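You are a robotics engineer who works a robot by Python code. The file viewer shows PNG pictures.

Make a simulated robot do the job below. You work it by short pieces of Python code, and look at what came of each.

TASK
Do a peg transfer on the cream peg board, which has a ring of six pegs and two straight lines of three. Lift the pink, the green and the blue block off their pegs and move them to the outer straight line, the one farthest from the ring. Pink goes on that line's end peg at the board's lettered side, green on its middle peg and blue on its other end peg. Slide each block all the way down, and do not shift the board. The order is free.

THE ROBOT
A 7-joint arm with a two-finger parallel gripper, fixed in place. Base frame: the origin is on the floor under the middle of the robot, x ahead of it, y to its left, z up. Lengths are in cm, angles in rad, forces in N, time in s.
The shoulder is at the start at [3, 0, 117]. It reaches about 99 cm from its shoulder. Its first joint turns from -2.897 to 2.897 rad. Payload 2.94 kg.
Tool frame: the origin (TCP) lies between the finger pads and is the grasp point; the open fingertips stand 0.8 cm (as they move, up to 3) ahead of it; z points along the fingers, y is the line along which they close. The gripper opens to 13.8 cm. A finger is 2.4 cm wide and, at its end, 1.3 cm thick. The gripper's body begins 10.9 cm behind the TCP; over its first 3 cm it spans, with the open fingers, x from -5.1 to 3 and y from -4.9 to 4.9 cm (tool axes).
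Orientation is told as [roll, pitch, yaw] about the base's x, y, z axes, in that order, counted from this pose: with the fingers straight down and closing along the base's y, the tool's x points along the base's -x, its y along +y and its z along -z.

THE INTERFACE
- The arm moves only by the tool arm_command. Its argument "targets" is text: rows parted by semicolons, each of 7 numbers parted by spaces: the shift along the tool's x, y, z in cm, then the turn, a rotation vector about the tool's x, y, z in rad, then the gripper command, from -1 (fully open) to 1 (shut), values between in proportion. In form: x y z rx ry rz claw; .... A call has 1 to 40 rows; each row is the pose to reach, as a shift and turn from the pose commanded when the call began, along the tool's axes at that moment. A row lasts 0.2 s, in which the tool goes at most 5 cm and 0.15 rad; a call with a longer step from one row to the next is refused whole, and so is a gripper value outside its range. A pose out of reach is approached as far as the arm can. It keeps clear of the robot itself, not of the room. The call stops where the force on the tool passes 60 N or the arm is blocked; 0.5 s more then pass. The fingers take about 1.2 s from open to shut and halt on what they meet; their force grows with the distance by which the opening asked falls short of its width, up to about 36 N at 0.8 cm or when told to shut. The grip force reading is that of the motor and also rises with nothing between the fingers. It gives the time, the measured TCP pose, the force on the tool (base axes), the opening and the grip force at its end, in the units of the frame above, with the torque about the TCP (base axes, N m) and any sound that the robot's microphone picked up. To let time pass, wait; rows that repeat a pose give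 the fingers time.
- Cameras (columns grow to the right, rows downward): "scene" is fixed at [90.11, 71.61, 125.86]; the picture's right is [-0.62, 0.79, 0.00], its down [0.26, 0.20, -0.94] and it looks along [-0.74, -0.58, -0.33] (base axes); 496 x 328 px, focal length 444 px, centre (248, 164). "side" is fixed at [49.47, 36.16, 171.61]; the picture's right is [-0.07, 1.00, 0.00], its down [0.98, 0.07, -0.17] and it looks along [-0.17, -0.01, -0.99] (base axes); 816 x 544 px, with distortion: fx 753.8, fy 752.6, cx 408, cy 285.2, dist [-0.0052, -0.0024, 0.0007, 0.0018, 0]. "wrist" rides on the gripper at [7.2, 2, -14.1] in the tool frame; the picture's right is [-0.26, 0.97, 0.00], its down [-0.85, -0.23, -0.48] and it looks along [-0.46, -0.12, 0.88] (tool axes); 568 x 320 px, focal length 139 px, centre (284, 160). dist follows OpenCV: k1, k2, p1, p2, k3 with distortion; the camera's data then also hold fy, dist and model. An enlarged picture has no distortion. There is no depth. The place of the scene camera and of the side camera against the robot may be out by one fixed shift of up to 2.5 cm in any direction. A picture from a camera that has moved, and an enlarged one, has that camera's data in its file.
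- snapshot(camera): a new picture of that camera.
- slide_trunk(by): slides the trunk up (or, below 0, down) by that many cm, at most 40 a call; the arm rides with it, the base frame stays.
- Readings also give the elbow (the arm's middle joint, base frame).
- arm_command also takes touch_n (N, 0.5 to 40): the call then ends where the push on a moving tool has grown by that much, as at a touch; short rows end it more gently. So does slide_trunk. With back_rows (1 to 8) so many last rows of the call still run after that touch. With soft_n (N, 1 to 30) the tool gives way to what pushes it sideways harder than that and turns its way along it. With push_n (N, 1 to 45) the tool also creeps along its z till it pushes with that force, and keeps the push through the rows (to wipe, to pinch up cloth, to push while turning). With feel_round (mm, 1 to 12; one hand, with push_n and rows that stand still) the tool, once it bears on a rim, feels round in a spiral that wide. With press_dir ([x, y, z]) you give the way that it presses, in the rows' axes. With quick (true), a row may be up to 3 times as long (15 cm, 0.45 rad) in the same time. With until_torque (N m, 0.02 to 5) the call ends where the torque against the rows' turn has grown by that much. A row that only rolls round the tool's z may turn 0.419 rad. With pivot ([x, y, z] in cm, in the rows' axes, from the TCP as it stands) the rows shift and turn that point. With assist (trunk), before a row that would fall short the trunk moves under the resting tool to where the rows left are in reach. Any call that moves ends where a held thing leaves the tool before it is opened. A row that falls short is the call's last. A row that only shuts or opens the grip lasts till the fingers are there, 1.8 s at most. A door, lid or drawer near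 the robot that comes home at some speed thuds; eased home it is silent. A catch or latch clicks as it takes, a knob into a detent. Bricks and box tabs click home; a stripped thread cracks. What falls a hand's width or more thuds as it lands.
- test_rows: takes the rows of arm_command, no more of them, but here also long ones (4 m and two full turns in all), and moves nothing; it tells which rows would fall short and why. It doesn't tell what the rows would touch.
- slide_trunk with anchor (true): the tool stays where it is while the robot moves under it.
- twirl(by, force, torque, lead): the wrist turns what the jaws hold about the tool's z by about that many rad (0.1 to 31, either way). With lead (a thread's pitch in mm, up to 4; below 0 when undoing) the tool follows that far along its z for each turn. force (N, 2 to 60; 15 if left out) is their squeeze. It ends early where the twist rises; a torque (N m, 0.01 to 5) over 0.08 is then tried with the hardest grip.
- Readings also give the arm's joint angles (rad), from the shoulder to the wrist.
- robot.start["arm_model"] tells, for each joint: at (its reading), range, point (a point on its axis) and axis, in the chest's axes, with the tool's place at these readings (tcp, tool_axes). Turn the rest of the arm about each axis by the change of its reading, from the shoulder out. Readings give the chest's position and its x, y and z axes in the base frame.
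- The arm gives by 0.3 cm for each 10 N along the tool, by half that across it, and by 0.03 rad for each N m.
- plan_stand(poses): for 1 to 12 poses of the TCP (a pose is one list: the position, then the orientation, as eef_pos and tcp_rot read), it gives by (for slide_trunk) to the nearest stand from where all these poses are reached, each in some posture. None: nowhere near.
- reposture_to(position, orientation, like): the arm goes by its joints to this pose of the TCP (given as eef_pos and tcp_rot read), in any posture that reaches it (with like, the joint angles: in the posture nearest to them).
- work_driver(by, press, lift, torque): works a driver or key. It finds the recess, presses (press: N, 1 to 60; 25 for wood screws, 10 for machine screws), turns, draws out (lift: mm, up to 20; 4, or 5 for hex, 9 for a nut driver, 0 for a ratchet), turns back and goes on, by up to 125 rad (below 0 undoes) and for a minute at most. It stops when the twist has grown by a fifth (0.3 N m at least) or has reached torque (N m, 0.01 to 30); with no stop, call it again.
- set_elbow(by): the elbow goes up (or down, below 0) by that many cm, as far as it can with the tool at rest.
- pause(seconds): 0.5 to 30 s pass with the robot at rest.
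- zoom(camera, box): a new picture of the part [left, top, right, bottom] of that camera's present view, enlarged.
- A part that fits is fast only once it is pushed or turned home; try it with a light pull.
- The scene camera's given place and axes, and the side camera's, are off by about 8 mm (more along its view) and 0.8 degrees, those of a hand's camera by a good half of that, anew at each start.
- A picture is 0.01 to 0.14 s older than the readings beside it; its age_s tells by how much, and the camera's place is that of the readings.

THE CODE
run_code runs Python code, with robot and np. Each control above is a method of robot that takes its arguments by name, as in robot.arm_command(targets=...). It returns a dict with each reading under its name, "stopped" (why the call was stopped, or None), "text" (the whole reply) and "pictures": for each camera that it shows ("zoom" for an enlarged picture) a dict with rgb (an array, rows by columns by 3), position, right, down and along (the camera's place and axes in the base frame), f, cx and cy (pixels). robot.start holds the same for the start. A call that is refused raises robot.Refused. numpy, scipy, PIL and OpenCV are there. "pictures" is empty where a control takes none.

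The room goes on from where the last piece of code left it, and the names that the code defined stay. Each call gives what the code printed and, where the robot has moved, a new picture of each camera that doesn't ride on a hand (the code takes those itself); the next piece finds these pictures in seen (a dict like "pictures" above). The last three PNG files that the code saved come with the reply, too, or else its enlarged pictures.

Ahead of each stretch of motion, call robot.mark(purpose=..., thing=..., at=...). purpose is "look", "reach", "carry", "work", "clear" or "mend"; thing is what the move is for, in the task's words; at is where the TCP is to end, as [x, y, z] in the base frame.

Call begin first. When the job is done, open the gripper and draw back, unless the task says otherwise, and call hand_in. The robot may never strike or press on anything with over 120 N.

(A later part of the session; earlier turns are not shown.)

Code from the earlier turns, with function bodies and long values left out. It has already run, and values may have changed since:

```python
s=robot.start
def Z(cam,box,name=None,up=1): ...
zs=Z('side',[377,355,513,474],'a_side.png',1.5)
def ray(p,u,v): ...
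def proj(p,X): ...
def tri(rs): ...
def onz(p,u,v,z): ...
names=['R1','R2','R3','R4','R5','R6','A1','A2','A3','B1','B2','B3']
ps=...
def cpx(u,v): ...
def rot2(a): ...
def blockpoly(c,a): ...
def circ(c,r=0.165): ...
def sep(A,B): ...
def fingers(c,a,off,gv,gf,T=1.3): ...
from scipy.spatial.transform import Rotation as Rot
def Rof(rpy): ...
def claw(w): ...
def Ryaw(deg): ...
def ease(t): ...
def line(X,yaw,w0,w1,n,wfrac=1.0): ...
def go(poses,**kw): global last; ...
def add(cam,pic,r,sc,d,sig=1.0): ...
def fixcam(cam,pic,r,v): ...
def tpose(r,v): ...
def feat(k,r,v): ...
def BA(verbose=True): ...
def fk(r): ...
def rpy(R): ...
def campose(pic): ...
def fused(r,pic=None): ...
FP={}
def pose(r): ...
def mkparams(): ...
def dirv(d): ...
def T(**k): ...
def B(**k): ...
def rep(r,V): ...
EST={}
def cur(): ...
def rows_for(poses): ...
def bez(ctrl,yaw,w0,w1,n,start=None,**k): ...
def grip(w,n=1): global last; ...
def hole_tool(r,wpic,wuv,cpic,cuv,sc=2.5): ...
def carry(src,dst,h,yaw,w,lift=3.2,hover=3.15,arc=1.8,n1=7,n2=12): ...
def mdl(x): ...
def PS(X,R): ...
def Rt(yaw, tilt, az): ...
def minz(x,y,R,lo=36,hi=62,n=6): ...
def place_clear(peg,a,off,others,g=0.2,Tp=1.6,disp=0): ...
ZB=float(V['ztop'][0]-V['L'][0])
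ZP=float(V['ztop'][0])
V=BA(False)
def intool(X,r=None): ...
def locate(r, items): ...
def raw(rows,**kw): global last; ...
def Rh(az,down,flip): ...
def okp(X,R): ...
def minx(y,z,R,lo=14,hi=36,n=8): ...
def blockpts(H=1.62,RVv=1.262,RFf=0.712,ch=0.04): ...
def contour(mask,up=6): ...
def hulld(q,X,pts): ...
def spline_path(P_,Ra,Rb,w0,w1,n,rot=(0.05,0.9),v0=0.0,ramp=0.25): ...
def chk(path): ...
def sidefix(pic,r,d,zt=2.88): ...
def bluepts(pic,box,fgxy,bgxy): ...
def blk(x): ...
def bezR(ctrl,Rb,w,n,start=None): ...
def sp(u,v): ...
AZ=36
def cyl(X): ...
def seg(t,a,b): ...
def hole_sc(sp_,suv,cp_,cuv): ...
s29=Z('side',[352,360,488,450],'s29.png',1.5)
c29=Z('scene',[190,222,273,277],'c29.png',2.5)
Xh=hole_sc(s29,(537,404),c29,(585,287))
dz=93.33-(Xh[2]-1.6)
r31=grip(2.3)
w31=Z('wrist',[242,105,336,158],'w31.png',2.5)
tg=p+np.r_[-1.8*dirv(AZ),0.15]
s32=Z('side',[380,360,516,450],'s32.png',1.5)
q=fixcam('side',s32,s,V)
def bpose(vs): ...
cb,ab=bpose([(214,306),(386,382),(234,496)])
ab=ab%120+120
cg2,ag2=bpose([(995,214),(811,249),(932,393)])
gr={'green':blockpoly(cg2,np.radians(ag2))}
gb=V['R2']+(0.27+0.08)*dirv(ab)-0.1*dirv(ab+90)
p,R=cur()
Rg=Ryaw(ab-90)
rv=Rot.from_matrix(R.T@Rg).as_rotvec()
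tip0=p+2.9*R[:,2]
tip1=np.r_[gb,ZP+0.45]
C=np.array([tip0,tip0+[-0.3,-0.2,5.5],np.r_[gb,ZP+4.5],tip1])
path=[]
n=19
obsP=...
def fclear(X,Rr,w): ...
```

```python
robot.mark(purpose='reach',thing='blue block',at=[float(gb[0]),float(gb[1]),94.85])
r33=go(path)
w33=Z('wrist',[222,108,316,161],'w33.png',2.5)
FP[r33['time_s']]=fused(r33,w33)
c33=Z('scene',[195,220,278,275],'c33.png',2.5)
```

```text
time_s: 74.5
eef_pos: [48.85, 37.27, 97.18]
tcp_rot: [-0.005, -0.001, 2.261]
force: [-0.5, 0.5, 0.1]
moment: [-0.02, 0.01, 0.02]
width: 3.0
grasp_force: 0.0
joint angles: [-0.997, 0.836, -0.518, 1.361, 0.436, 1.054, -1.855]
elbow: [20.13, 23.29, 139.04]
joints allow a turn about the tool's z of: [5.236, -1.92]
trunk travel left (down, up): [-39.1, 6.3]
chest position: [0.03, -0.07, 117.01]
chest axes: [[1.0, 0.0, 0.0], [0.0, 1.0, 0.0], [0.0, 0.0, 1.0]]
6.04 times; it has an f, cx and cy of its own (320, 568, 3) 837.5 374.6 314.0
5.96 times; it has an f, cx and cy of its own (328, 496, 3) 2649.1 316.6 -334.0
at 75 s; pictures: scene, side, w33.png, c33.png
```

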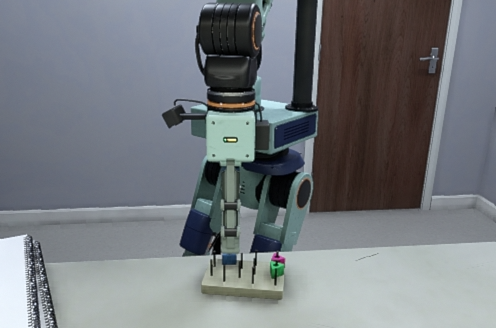

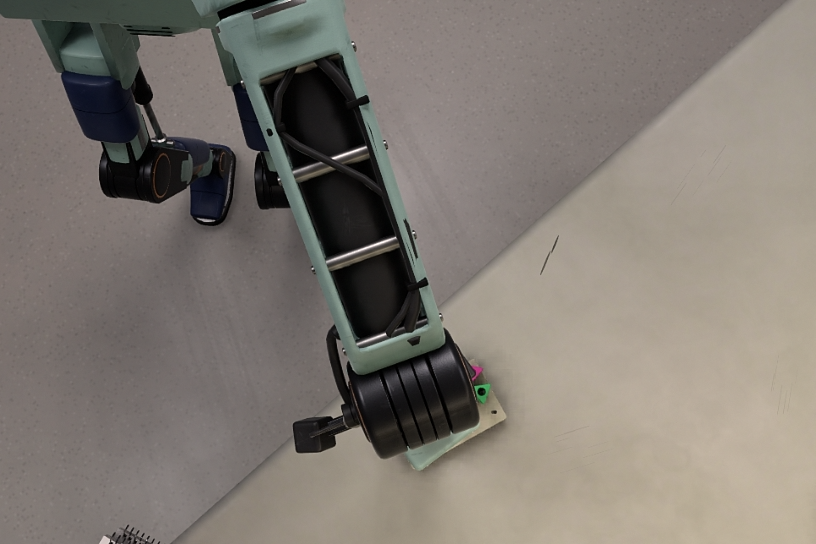

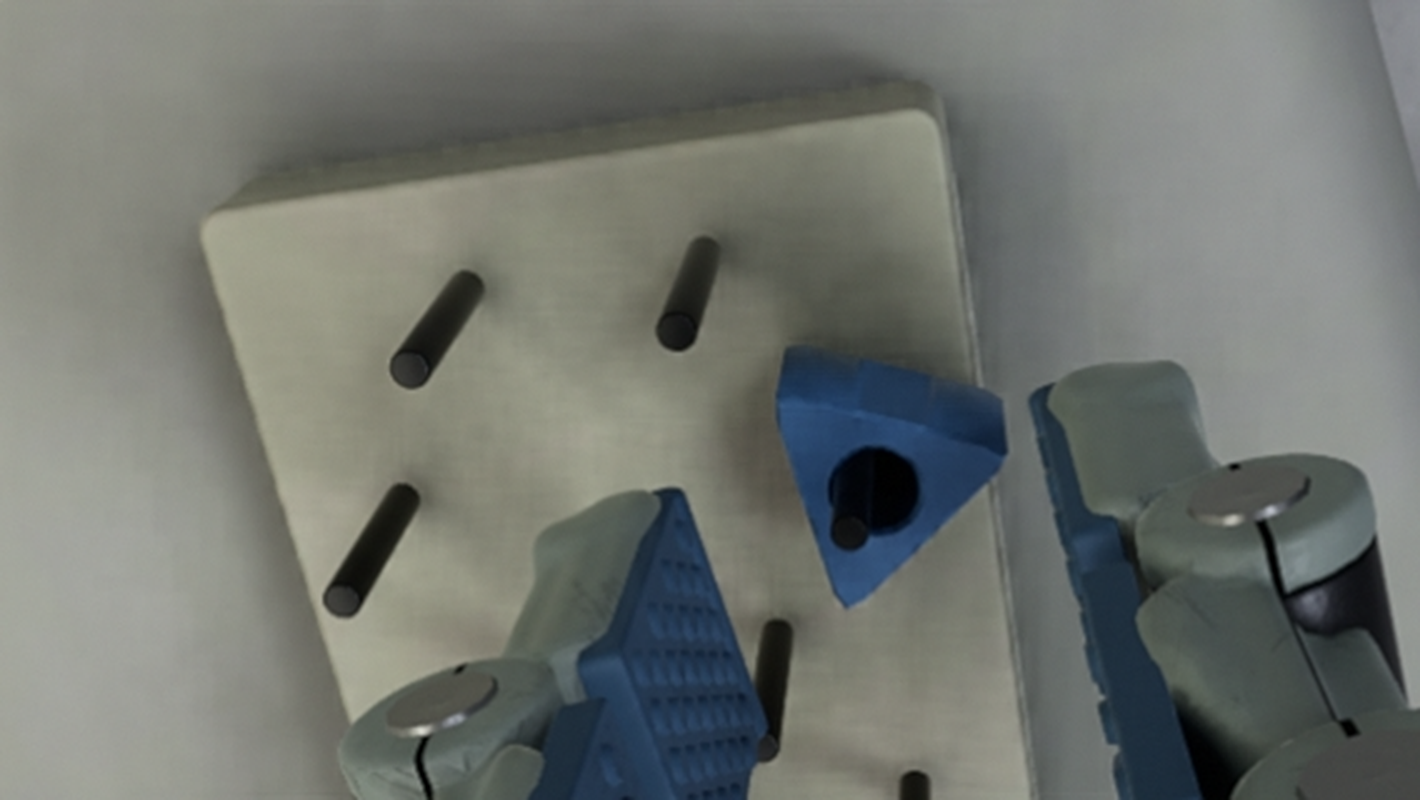

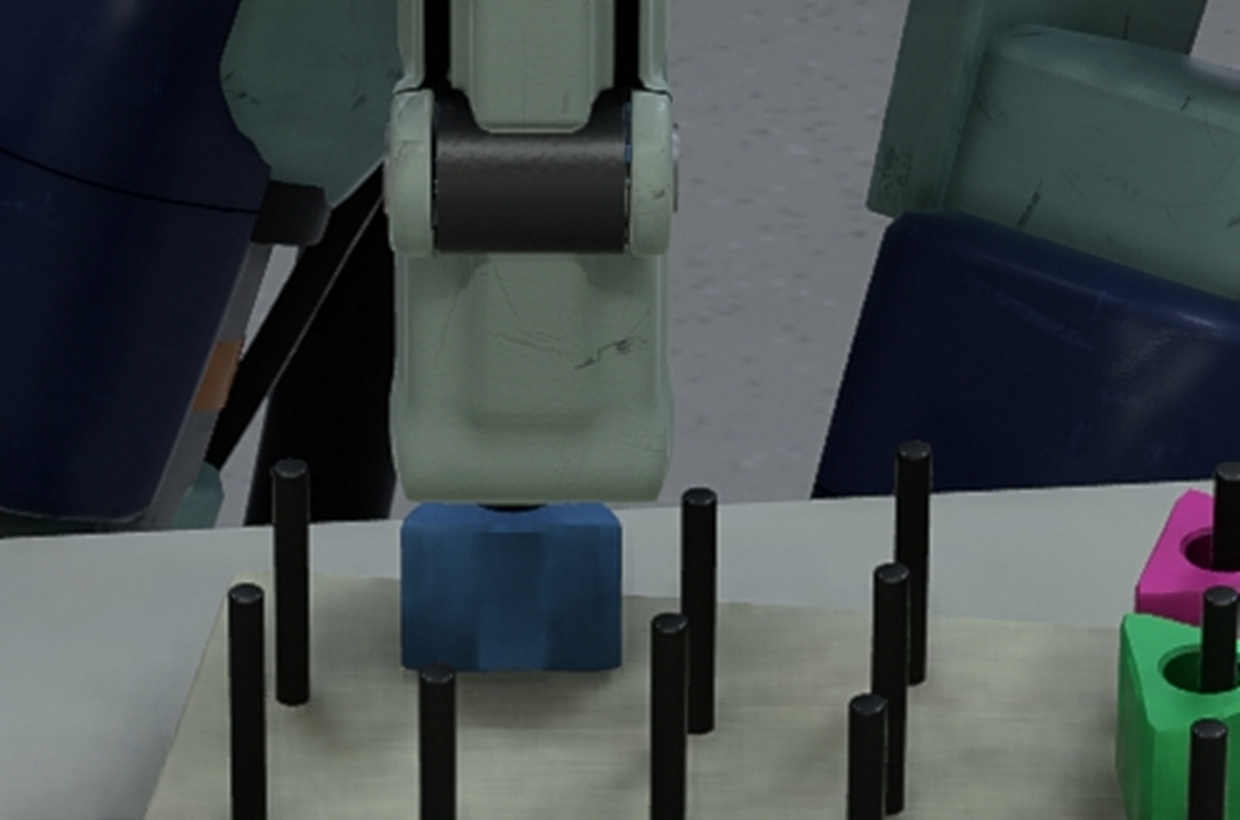

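```python
locate(r33,[('wrist',w33,T(R1=(677,331),R6=(410,369),R5=(342,600),R2=(849,532))),('wrist',w33,B(R1=(704,252),R6=(467,286),R5=(403,498),R3=(777,632),A1=(915,783)))])
print('blue',intool([*cb,93.1]),'R2',intool([*V['R2'],93.1]),'R3',intool([*V['R3'],93.6]))
gb=V['R2']+(0.27+0.05)*dirv(ab)-0.14*dirv(ab+90)
p,R=cur();assert np.linalg.norm(p[:2]-gb)<0.3
tg=p[:2]+0.75*(gb-p[:2])
r34=go(bez([[*tg,p[2]-0.3],[*tg,p[2]-1.2],[*tg,94.85]],ab-90,3.0,3.0,7),touch_n=3)
w34=Z('wrist',[222,112,316,165],'w34.png',2.5)
FP[r34['time_s']]=fused(r34,w34)
c34=Z('scene',[195,228,278,283],'c34.png',2.5)
```

```text
rms 0.25508135430324697 dp [ 0.0507 -0.0214  0.0238]
read [48.85, 37.27, 97.18] [-0.005, -0.001, 2.261] fk [48.9422 37.1846 97.2656] [-0.0037  0.0005  2.2621]
est [48.9468 37.2059 97.2466] [-0.0042 -0.0005  2.2611] 129.55335010505465 tipmid [48.9553 37.2148 94.3166]
blue [ 0.2703 -0.0906  4.1469] R2 [ 0.2644 -0.3118  4.1478] R3 [-1.5528 -1.7085  3.6546]
time_s: 76.3
eef_pos: [48.83, 37.16, 94.87]
tcp_rot: [0.006, 0.0, 2.272]
force: [0.0, 0.1, 1.0]
moment: [-0.01, -0.02, -0.02]
width: 3.0
grasp_force: 0.1
joint angles: [-0.993, 0.876, -0.518, 1.365, 0.461, 1.026, -1.88]
elbow: [20.33, 23.65, 137.92]
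joints allow a turn about the tool's z of: [5.236, -1.92]
trunk travel left (down, up): [-39.1, 6.3]
chest position: [0.03, -0.07, 117.04]
chest axes: [[1.0, 0.0, 0.0], [0.0, 1.0, 0.0], [0.0, 0.0, 1.0]]
6.04 times; it has an f, cx and cy of its own (320, 568, 3) 837.5 374.6 289.8
5.96 times; it has an f, cx and cy of its own (328, 496, 3) 2649.1 316.6 -381.7
at 76 s; pictures: scene, side, w34.png, c34.png
```

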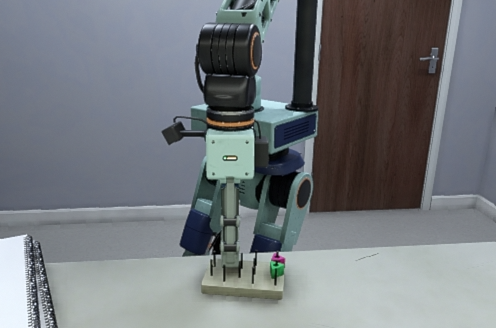

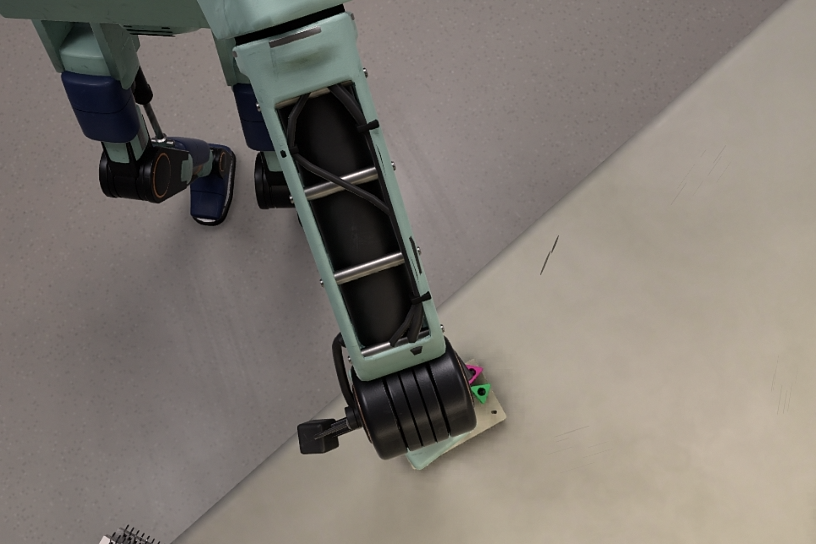

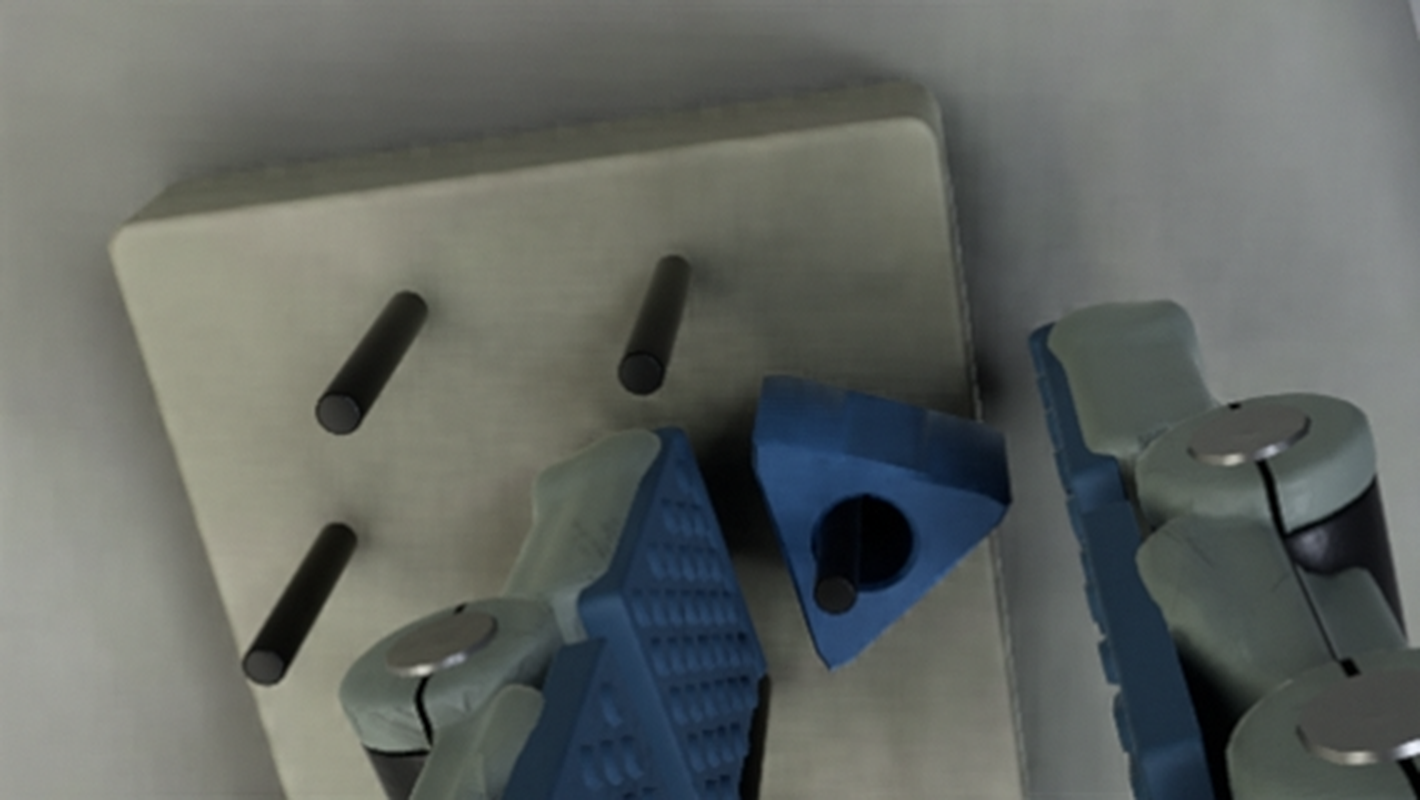

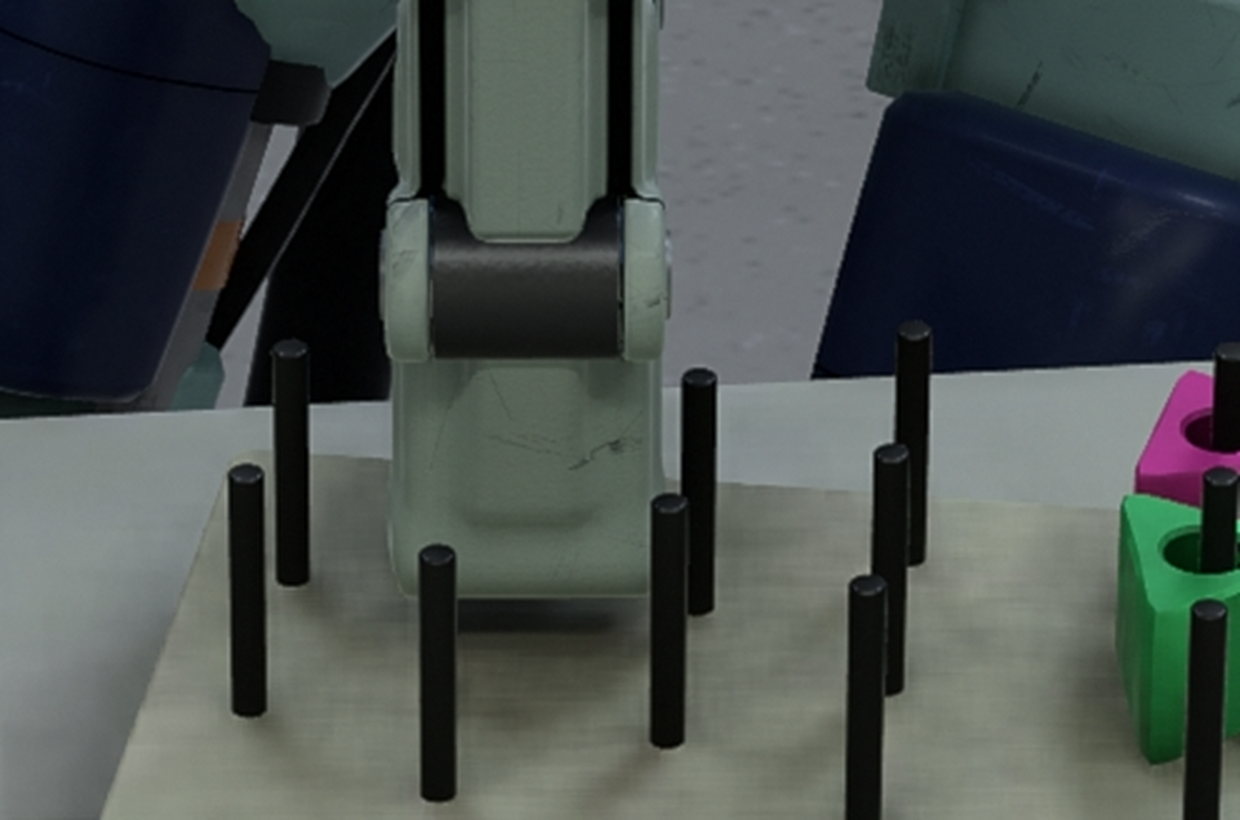

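```python
locate(r34,[('wrist',w34,T(R1=(641,373),R6=(338,413),R5=(264,666),R2=(835,594))),('wrist',w34,B(R1=(673,272),R6=(408,309),R5=(339,539)))])
print('blue',intool([*cb,93.1]),'R2',intool([*V['R2'],93.1]),'R3',intool([*V['R3'],93.6]))
assert abs(intool([*V['R2'],93.1])[1]+0.27)<0.19
r35=grip(1.81);EST[r35['time_s']]=EST[r34['time_s']]
w35=Z('wrist',[222,112,316,165],'w35.png',2.5)
FP[r35['time_s']]=fused(r35,w35)
```

```text
rms 0.30548736380559466 dp [0.0315 0.032  0.0193]
read [48.83, 37.16, 94.87] [0.006, 0.0, 2.272] fk [49.0041 36.9983 94.9315] [ 0.0051 -0.0003  2.2689]
est [48.9485 37.1112 94.92  ] [ 0.0056 -0.0002  2.2692] 130.01284026327068 tipmid [48.9355 37.1011 91.9901]
blue [ 0.1958 -0.1756  1.819 ] R2 [ 0.1917 -0.3969  1.8178] R3 [-1.6141 -1.8031  1.3103]
time_s: 76.9
eef_pos: [48.87, 37.2, 94.89]
tcp_rot: [0.006, 0.0, 2.272]
force: [0.8, -0.3, -0.6]
mean force: [-0.17, 0.07, 0.29]
moment: [0.01, 0.04, -0.02]
width: 1.95
grasp_force: 4.6
joint angles: [-0.993, 0.878, -0.518, 1.361, 0.461, 1.028, -1.88]
elbow: [20.96, 24.09, 137.72]
joints allow a turn about the tool's z of: [5.236, -1.92]
trunk travel left (down, up): [-39.1, 6.3]
chest position: [0.03, -0.07, 117.04]
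chest axes: [[1.0, 0.0, 0.0], [0.0, 1.0, 0.0001], [0.0, -0.0001, 1.0]]
6.04 times; it has an f, cx and cy of its own (320, 568, 3) 837.5 374.6 289.8
at 77 s; pictures: scene, side, w35.png
```

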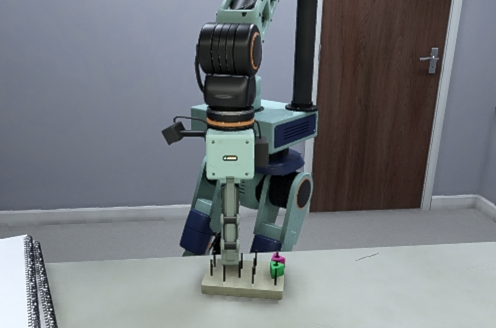

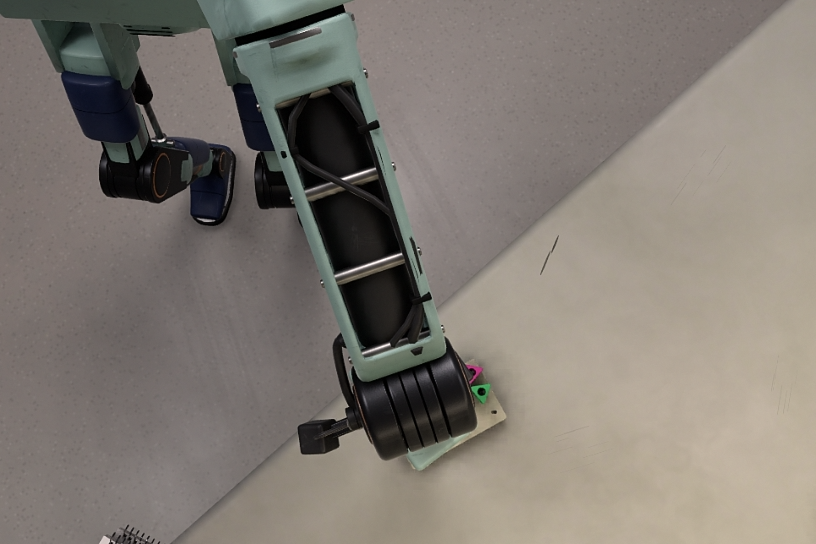

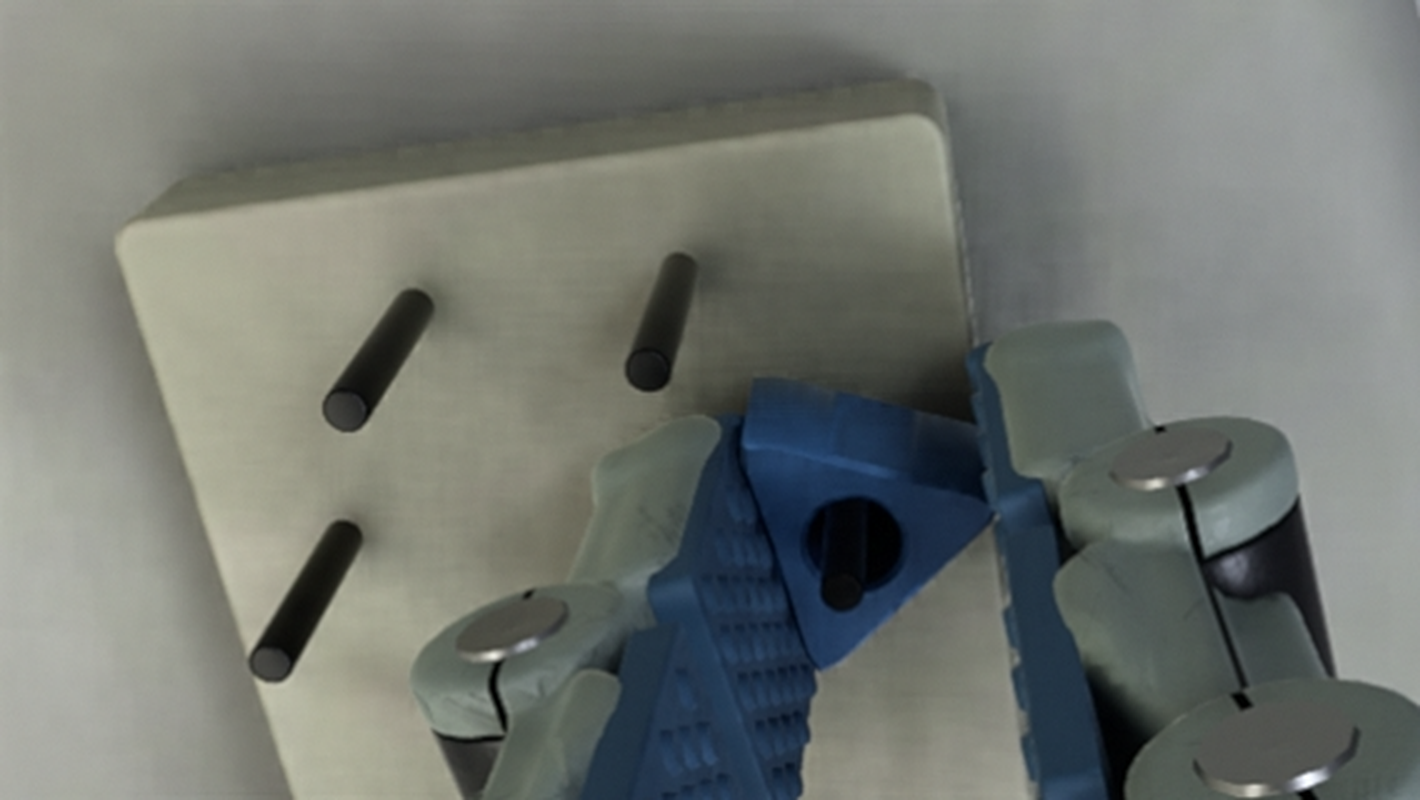

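```python
locate(r35,[('wrist',w35,T(R1=(648,369),R6=(345,410),R5=(270,663),R2=(842,591))),('wrist',w35,B(R1=(679,269),R6=(414,306),R5=(345,536)))])
X=onz(fixcam('wrist',w35,r35,V),853/2.5,545/2.5,ZB+1.62);hb=intool(X);print(hb)
path=carry(V['R2'],V['B3'],hb,63.5,1.81,lift=3.2,hover=3.15,arc=0.9,n1=8,n2=14)
robot.mark(purpose='carry',thing='blue block',at=[float(x) for x in (*path[-1][0][:2],94.92)])
r36=go(path+[path[-1]])
w36=Z('wrist',[222,108,316,161],'w36.png',2.5)
FP[r36['time_s']]=fused(r36,w36)
c36=Z('scene',[230,228,313,283],'c36.png',2.5)
```

```text
rms 0.3346592765705625 dp [0.0338 0.0158 0.0085]
read [48.87, 37.2, 94.89] [0.006, 0.0, 2.272] fk [49.0362 37.0812 94.9366] [ 0.0052 -0.0002  2.2704]
est [48.9869 37.1564 94.9218] [ 0.0056 -0.0002  2.2695] 130.03110575490163 tipmid [48.9739 37.1461 91.9918]
[ 0.1721 -0.2759  1.7893]
time_s: 81.6
eef_pos: [49.39, 45.86, 98.06]
tcp_rot: [0.001, -0.003, 1.108]
force: [-0.4, 0.1, 0.2]
moment: [0.01, -0.04, -0.01]
width: 1.95
grasp_force: 4.3
joint angles: [-1.103, 1.058, -0.73, 1.002, 0.656, 1.283, -0.634]
elbow: [19.7, 27.89, 132.76]
joints allow a turn about the tool's z of: [3.84, -2.618]
trunk travel left (down, up): [-39.1, 6.3]
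chest position: [0.04, -0.06, 117.05]
chest axes: [[1.0, 0.0, -0.0001], [0.0, 1.0, -0.0001], [0.0001, 0.0001, 1.0]]
6.04 times; it has an f, cx and cy of its own (320, 568, 3) 837.5 374.6 314.0
5.96 times; it has an f, cx and cy of its own (328, 496, 3) 2649.1 107.9 -381.7
at 82 s; pictures: scene, side, w36.png, c36.png
```

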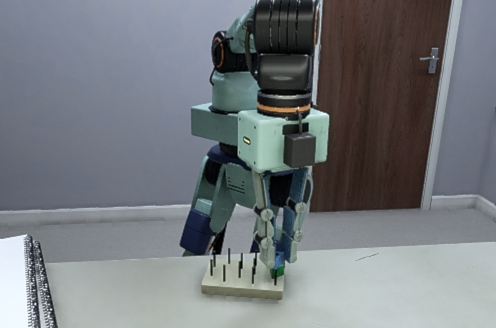

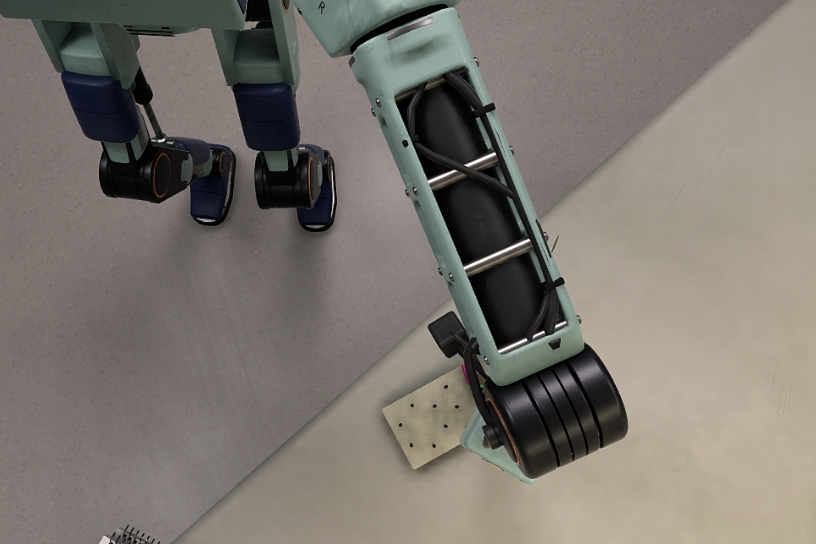

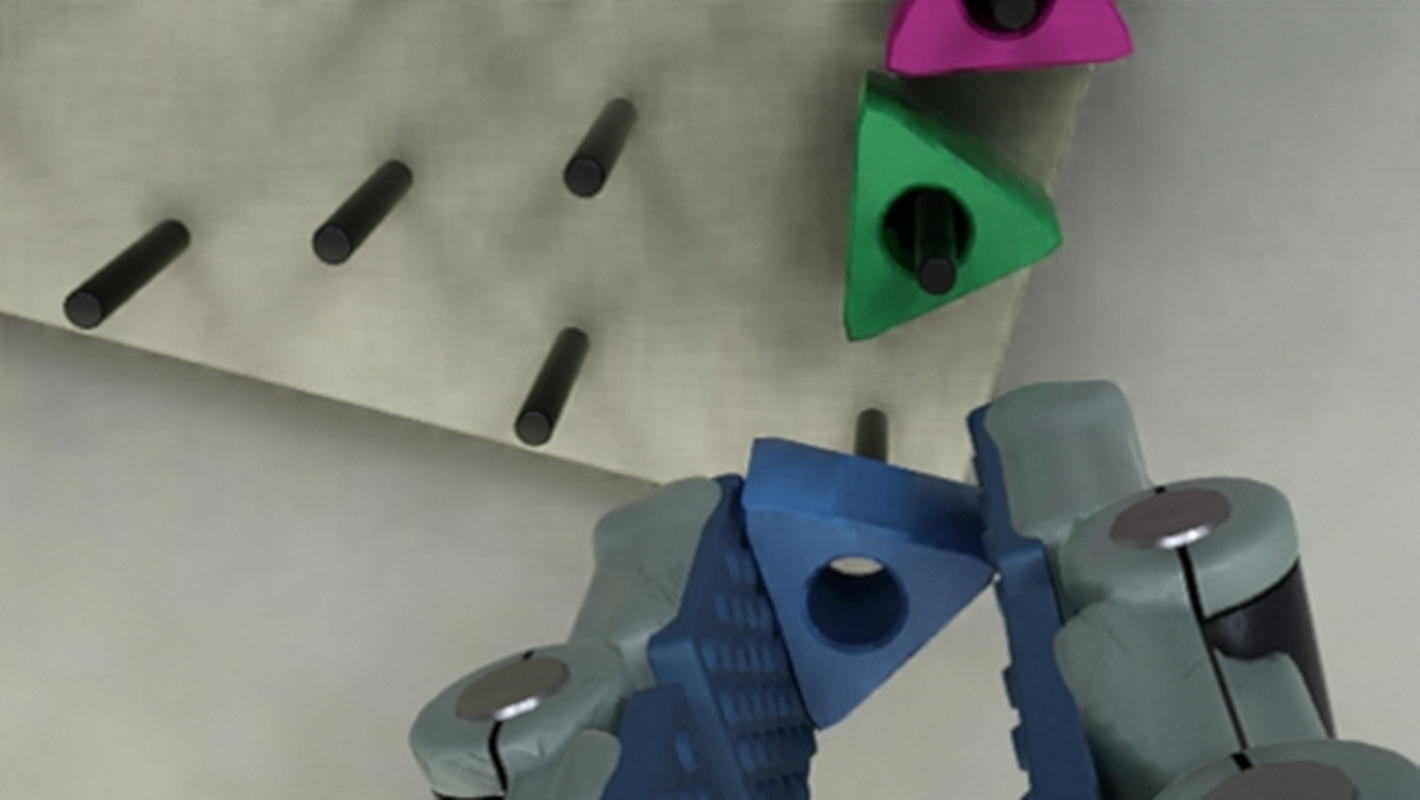

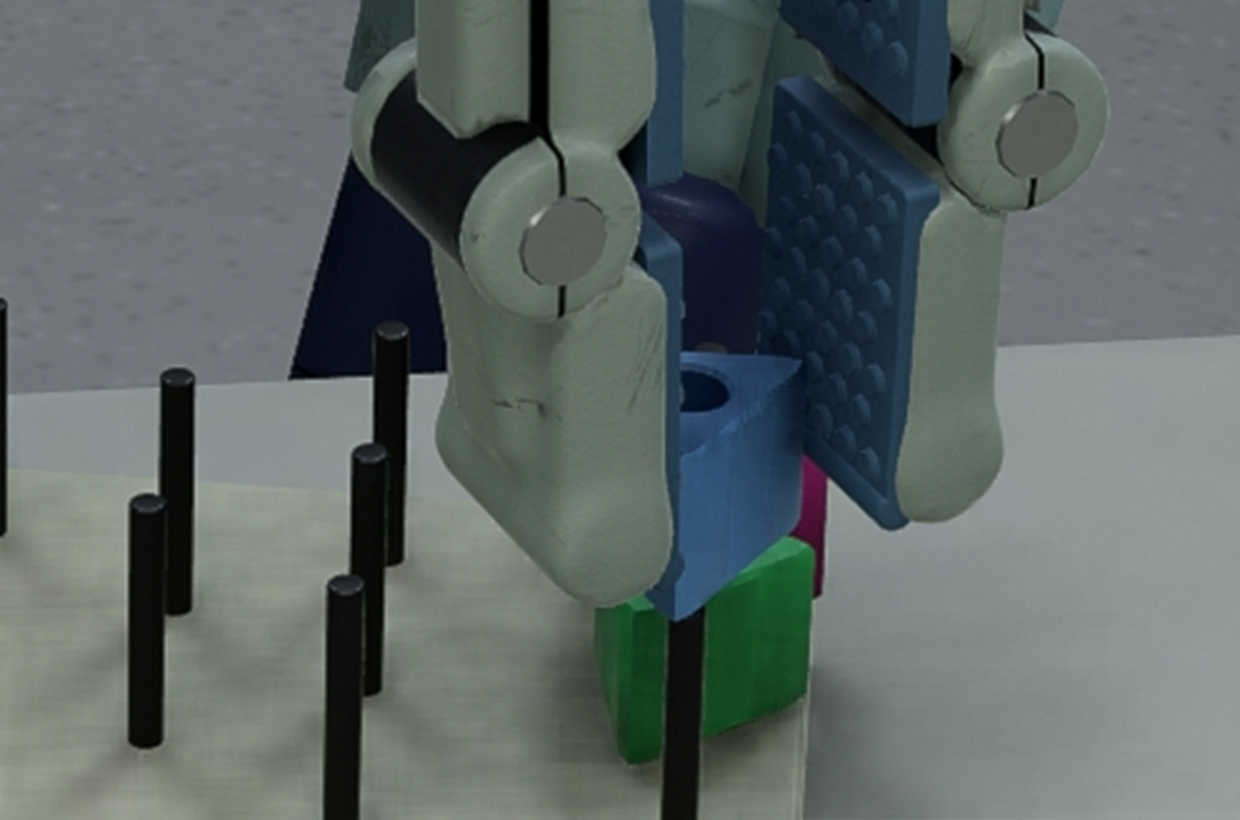

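```python
locate(r36,[('wrist',w36,T(R5=(84,309),R4=(332,245),A2=(584,177),A3=(534,428),B2=(936,275),B1=(1015,10))),('wrist',w36,B(B3=(872,422))),('scene',c36,{('kd',-1,-1):(563,241),('kd',-1,1):(1036,134)})])
hb2=hole_tool(r36,w36,(857,604),c36,(686,388))
p,R=cur();hb_=p+R@(hb2+[0,0,1.61]);err=V['B3']-hb_[:2];print('bottom',hb_,'err',err)
assert np.linalg.norm(err)<0.3
tg=p[:2]+0.7*err
r37=go(bez([[*tg,p[2]],[*tg,p[2]-0.3],[*tg,p[2]-1.5],[*tg,p[2]-(hb_[2]-ZB)-0.04]],63.5,1.81,1.81,11),touch_n=2.5)
w37=Z('wrist',[222,108,316,161],'w37.png',2.5)
FP[r37['time_s']]=fused(r37,w37)
c37=Z('scene',[230,238,313,293],'c37.png',2.5)
```

```text
rms 0.6679618524338269 dp [-0.0032 -0.0611  0.0391]
read [49.39, 45.86, 98.06] [0.001, -0.003, 1.108] fk [49.3014 45.7663 97.996 ] [ 0.0034 -0.0036  1.1095]
est [49.3425 45.752  98.0671] [ 0.0026 -0.0042  1.1089] 63.53654834093125 tipmid [49.3413 45.7663 95.1372]
hole [49.5023 45.502  96.2243] [0.012 0.012] tool [ 0.1604 -0.2591  1.8416]
bottom [49.5016 45.5099 94.6143] err [0.0127 0.1017]
time_s: 84.7
eef_pos: [49.31, 45.86, 94.85]
tcp_rot: [-0.003, 0.006, 1.11]
force: [0.3, 0.0, 0.5]
moment: [0.01, -0.03, -0.01]
width: 1.95
grasp_force: 5.1
joint angles: [-1.098, 1.1, -0.709, 1.005, 0.656, 1.241, -0.632]
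elbow: [20.27, 28.67, 131.05]
joints allow a turn about the tool's z of: [3.84, -2.793]
trunk travel left (down, up): [-39.1, 6.3]
chest position: [0.04, -0.05, 117.05]
chest axes: [[1.0, 0.0, -0.0001], [0.0, 1.0, -0.0003], [0.0001, 0.0003, 1.0]]
6.04 times; it has an f, cx and cy of its own (320, 568, 3) 837.5 374.6 314.0
5.96 times; it has an f, cx and cy of its own (328, 496, 3) 2649.1 107.9 -441.3
at 85 s; pictures: scene, side, w37.png, c37.png
```

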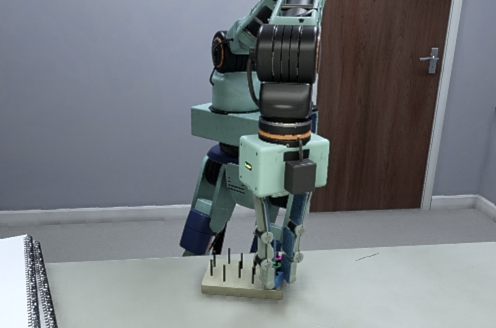

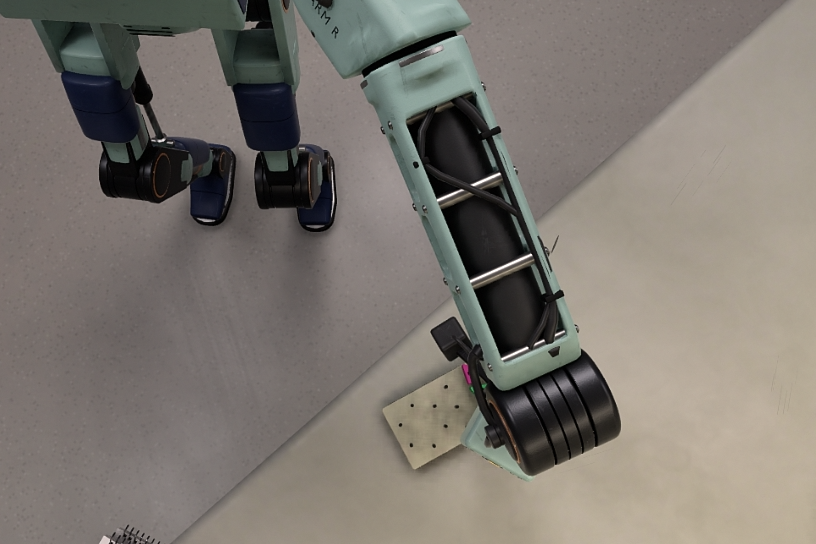

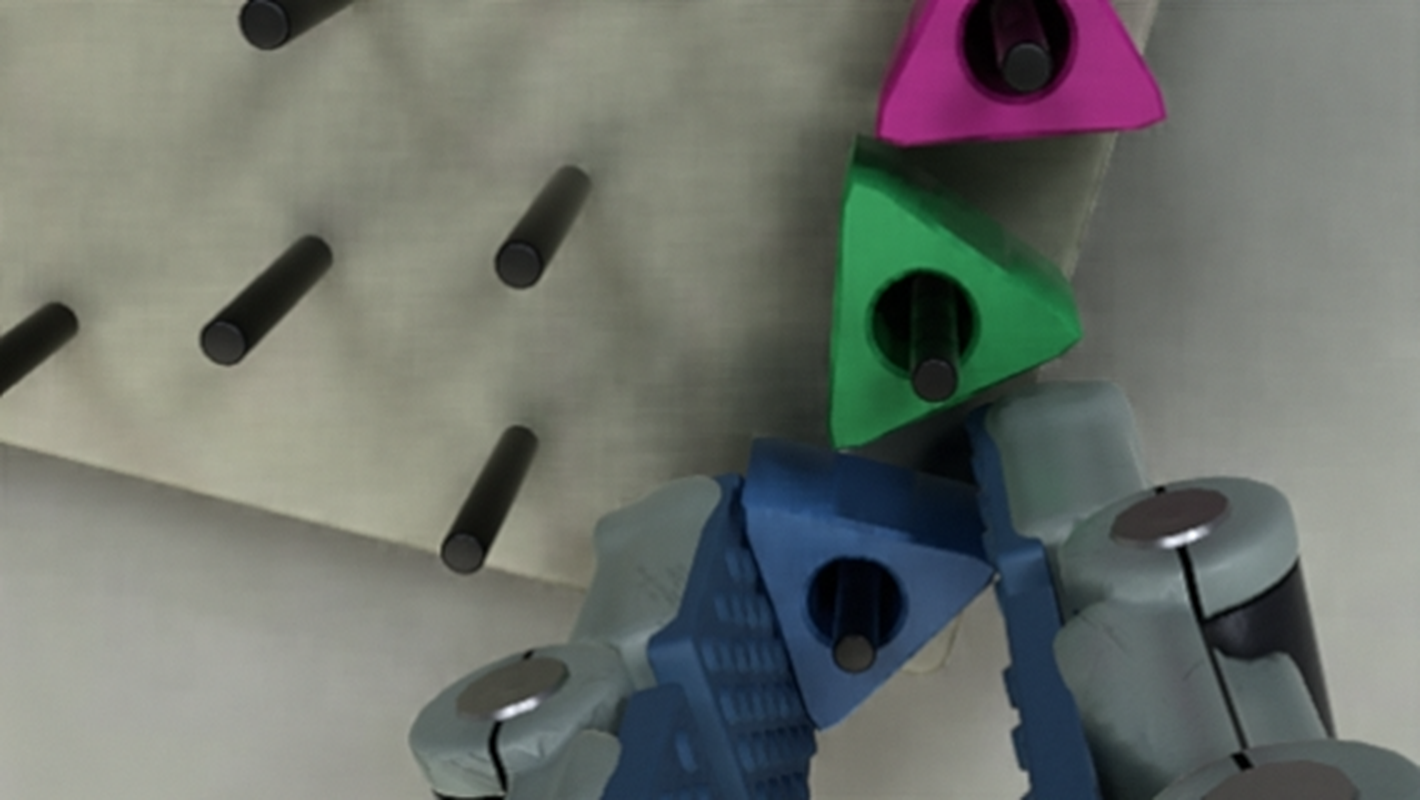

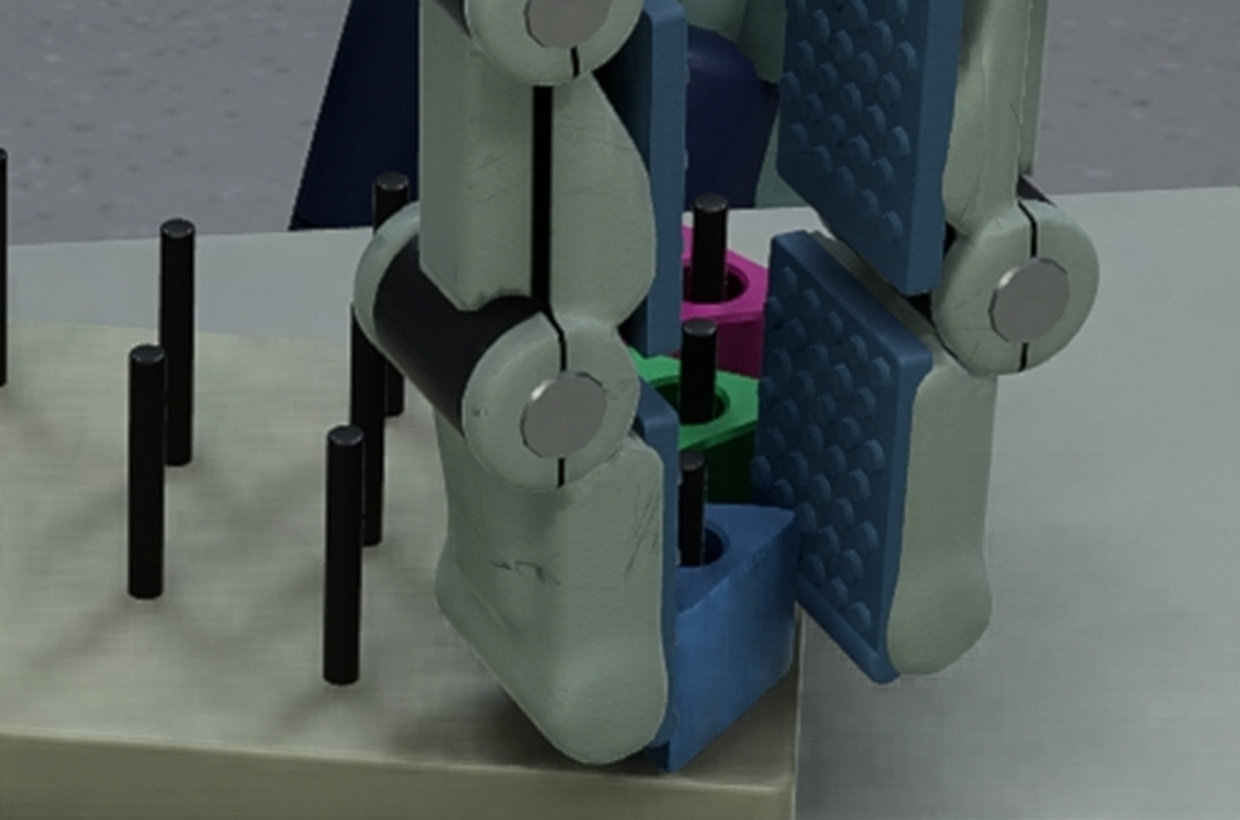

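```python
e37=cur();p,R=e37
up=[(p+[0,0,3.2*(i/5)**1.5],R,2.5) for i in range(1,6)];a0=up[-1][0]
endp=[38,33,112]
path=up+bez([a0+[0,0,9],[44,40,111],endp],55,2.5,13.8,11,start=(a0,R),wr=(0.3,0.9))
t=chk(path);assert 'every' in t
robot.mark(purpose='clear',thing='blue block',at=endp)
r38=grip(2.5);EST[r38['time_s']]=e37
assert r38['width']>2.3
r39=go(path)
sF=Z('side',[377,355,513,474],'f_side.png',1.5)
cF=Z('scene',[198,245,288,302],None)
cG=Z('scene',[222,242,305,297],'f_scene.png',2.5)
def pegc(pic,uv,r=13):
    g=pic['rgb'].astype(float).mean(2);u,v=int(uv[0]),int(uv[1]);a=g[v-r:v+r+1,u-r:u+r+1];m=a<75
    yy,xx=np.nonzero(m);return np.array([xx.mean(),yy.mean()])
print({n:np.round((pegc(sF,ps[n])-pegc(zs,ps[n]))*77.5/zs['f'],3).tolist() for n in('R2','R4','R6','A1','A2','A3')})
```

```text
rows 16 max step 3.2021080014840893 0.020385320691964567
every row is in reach
time_s: 85.2
eef_pos: [49.29, 45.81, 95.06]
tcp_rot: [-0.003, 0.006, 1.11]
force: [0.5, 0.6, -0.1]
mean force: [-0.14, 0.07, -0.15]
moment: [0.0, 0.01, 0.01]
width: 2.51
grasp_force: 0.0
joint angles: [-1.096, 1.1, -0.709, 1.004, 0.656, 1.243, -0.632]
elbow: [20.27, 28.67, 131.05]
joints allow a turn about the tool's z of: [3.84, -2.793]
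trunk travel left (down, up): [-39.1, 6.3]
chest position: [0.03, -0.07, 117.05]
chest axes: [[1.0, 0.0, 0.0], [0.0, 1.0, 0.0], [0.0, 0.0, 1.0]]
time_s: 89.1
eef_pos: [38.21, 32.94, 111.83]
tcp_rot: [0.006, -0.003, 0.956]
force: [0.3, 0.5, -0.7]
moment: [-0.01, 0.0, -0.02]
width: 13.78
grasp_force: 0.0
joint angles: [-1.473, 0.48, -0.972, 1.663, 0.426, 1.223, -0.55]
elbow: [7.83, 18.08, 147.82]
joints allow a turn about the tool's z of: [4.014, -2.618]
trunk travel left (down, up): [-39.1, 6.3]
chest position: [0.03, -0.07, 117.03]
chest axes: [[1.0, 0.0, 0.0], [0.0, 1.0, 0.0], [0.0, 0.0, 1.0]]
4.55 times; it has an f, cx and cy of its own (542, 816, 3) 3426.3 240.2 -317.8
5.51 times; it has an f, cx and cy of its own (328, 496, 3) 2448.1 275.6 -439.5
5.96 times; it has an f, cx and cy of its own (328, 496, 3) 2649.1 155.6 -465.2
{'R2': [-0.016, 0.004], 'R4': [-0.007, 0.01], 'R6': [-0.015, 0.008], 'A1': [0.001, -0.007], 'A2': [0.005, 0.003], 'A3': [-0.019, 0.005]}
at 89 s; pictures: scene, side, f_side.png, f_scene.png
```

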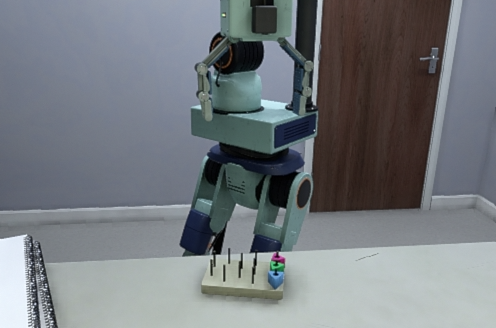

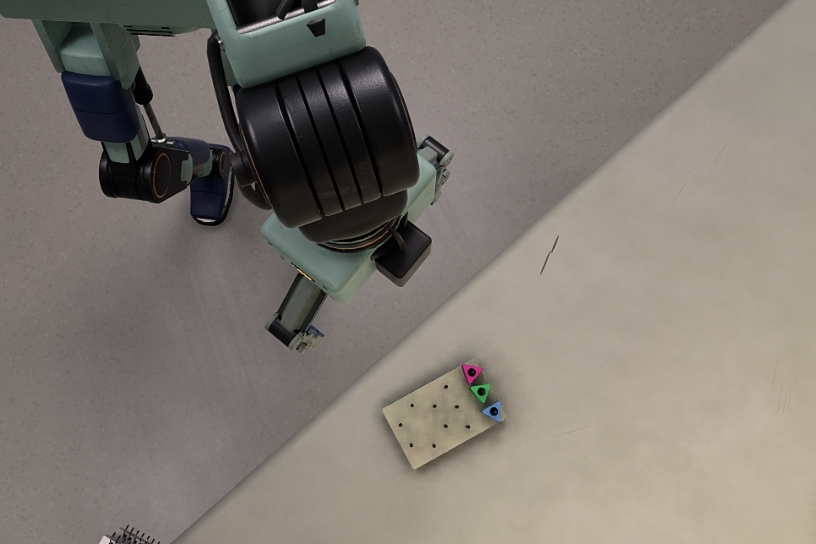

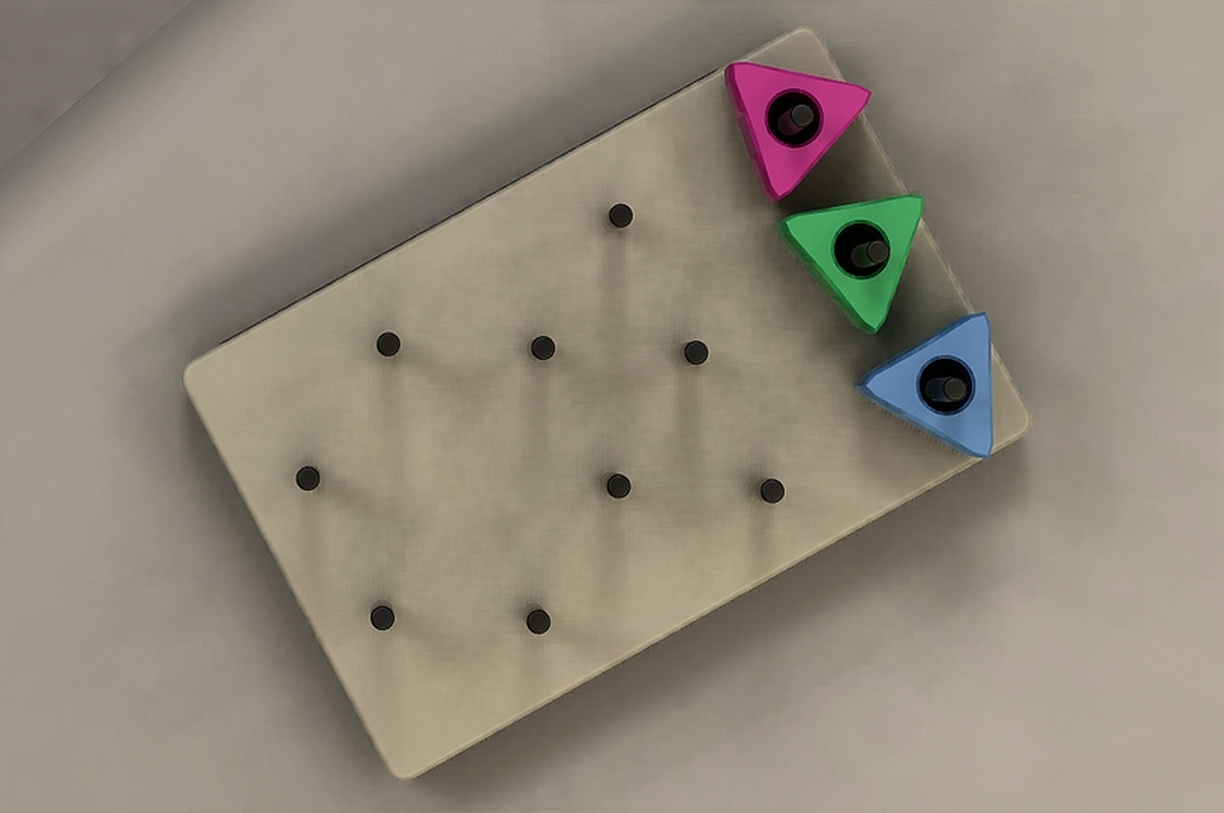

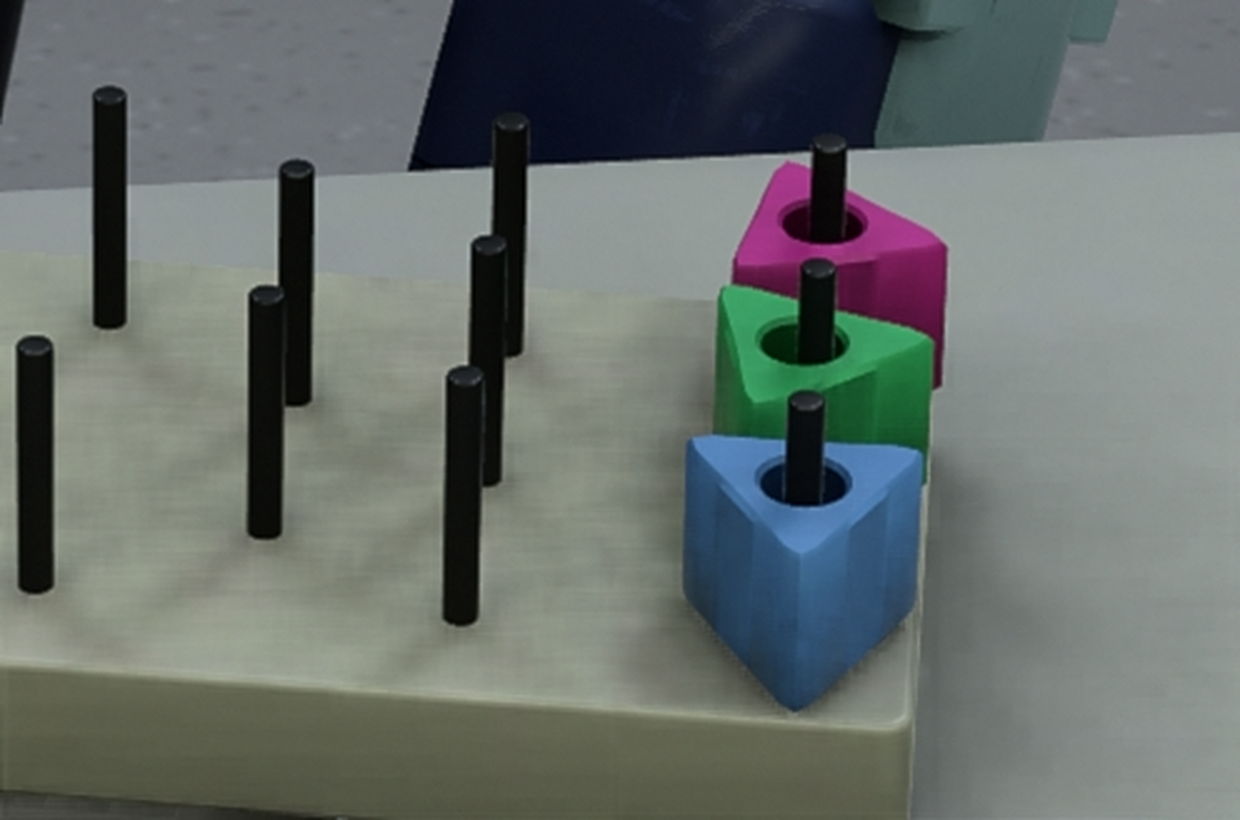

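Request:
hand_in()

```text
Handed in.
```

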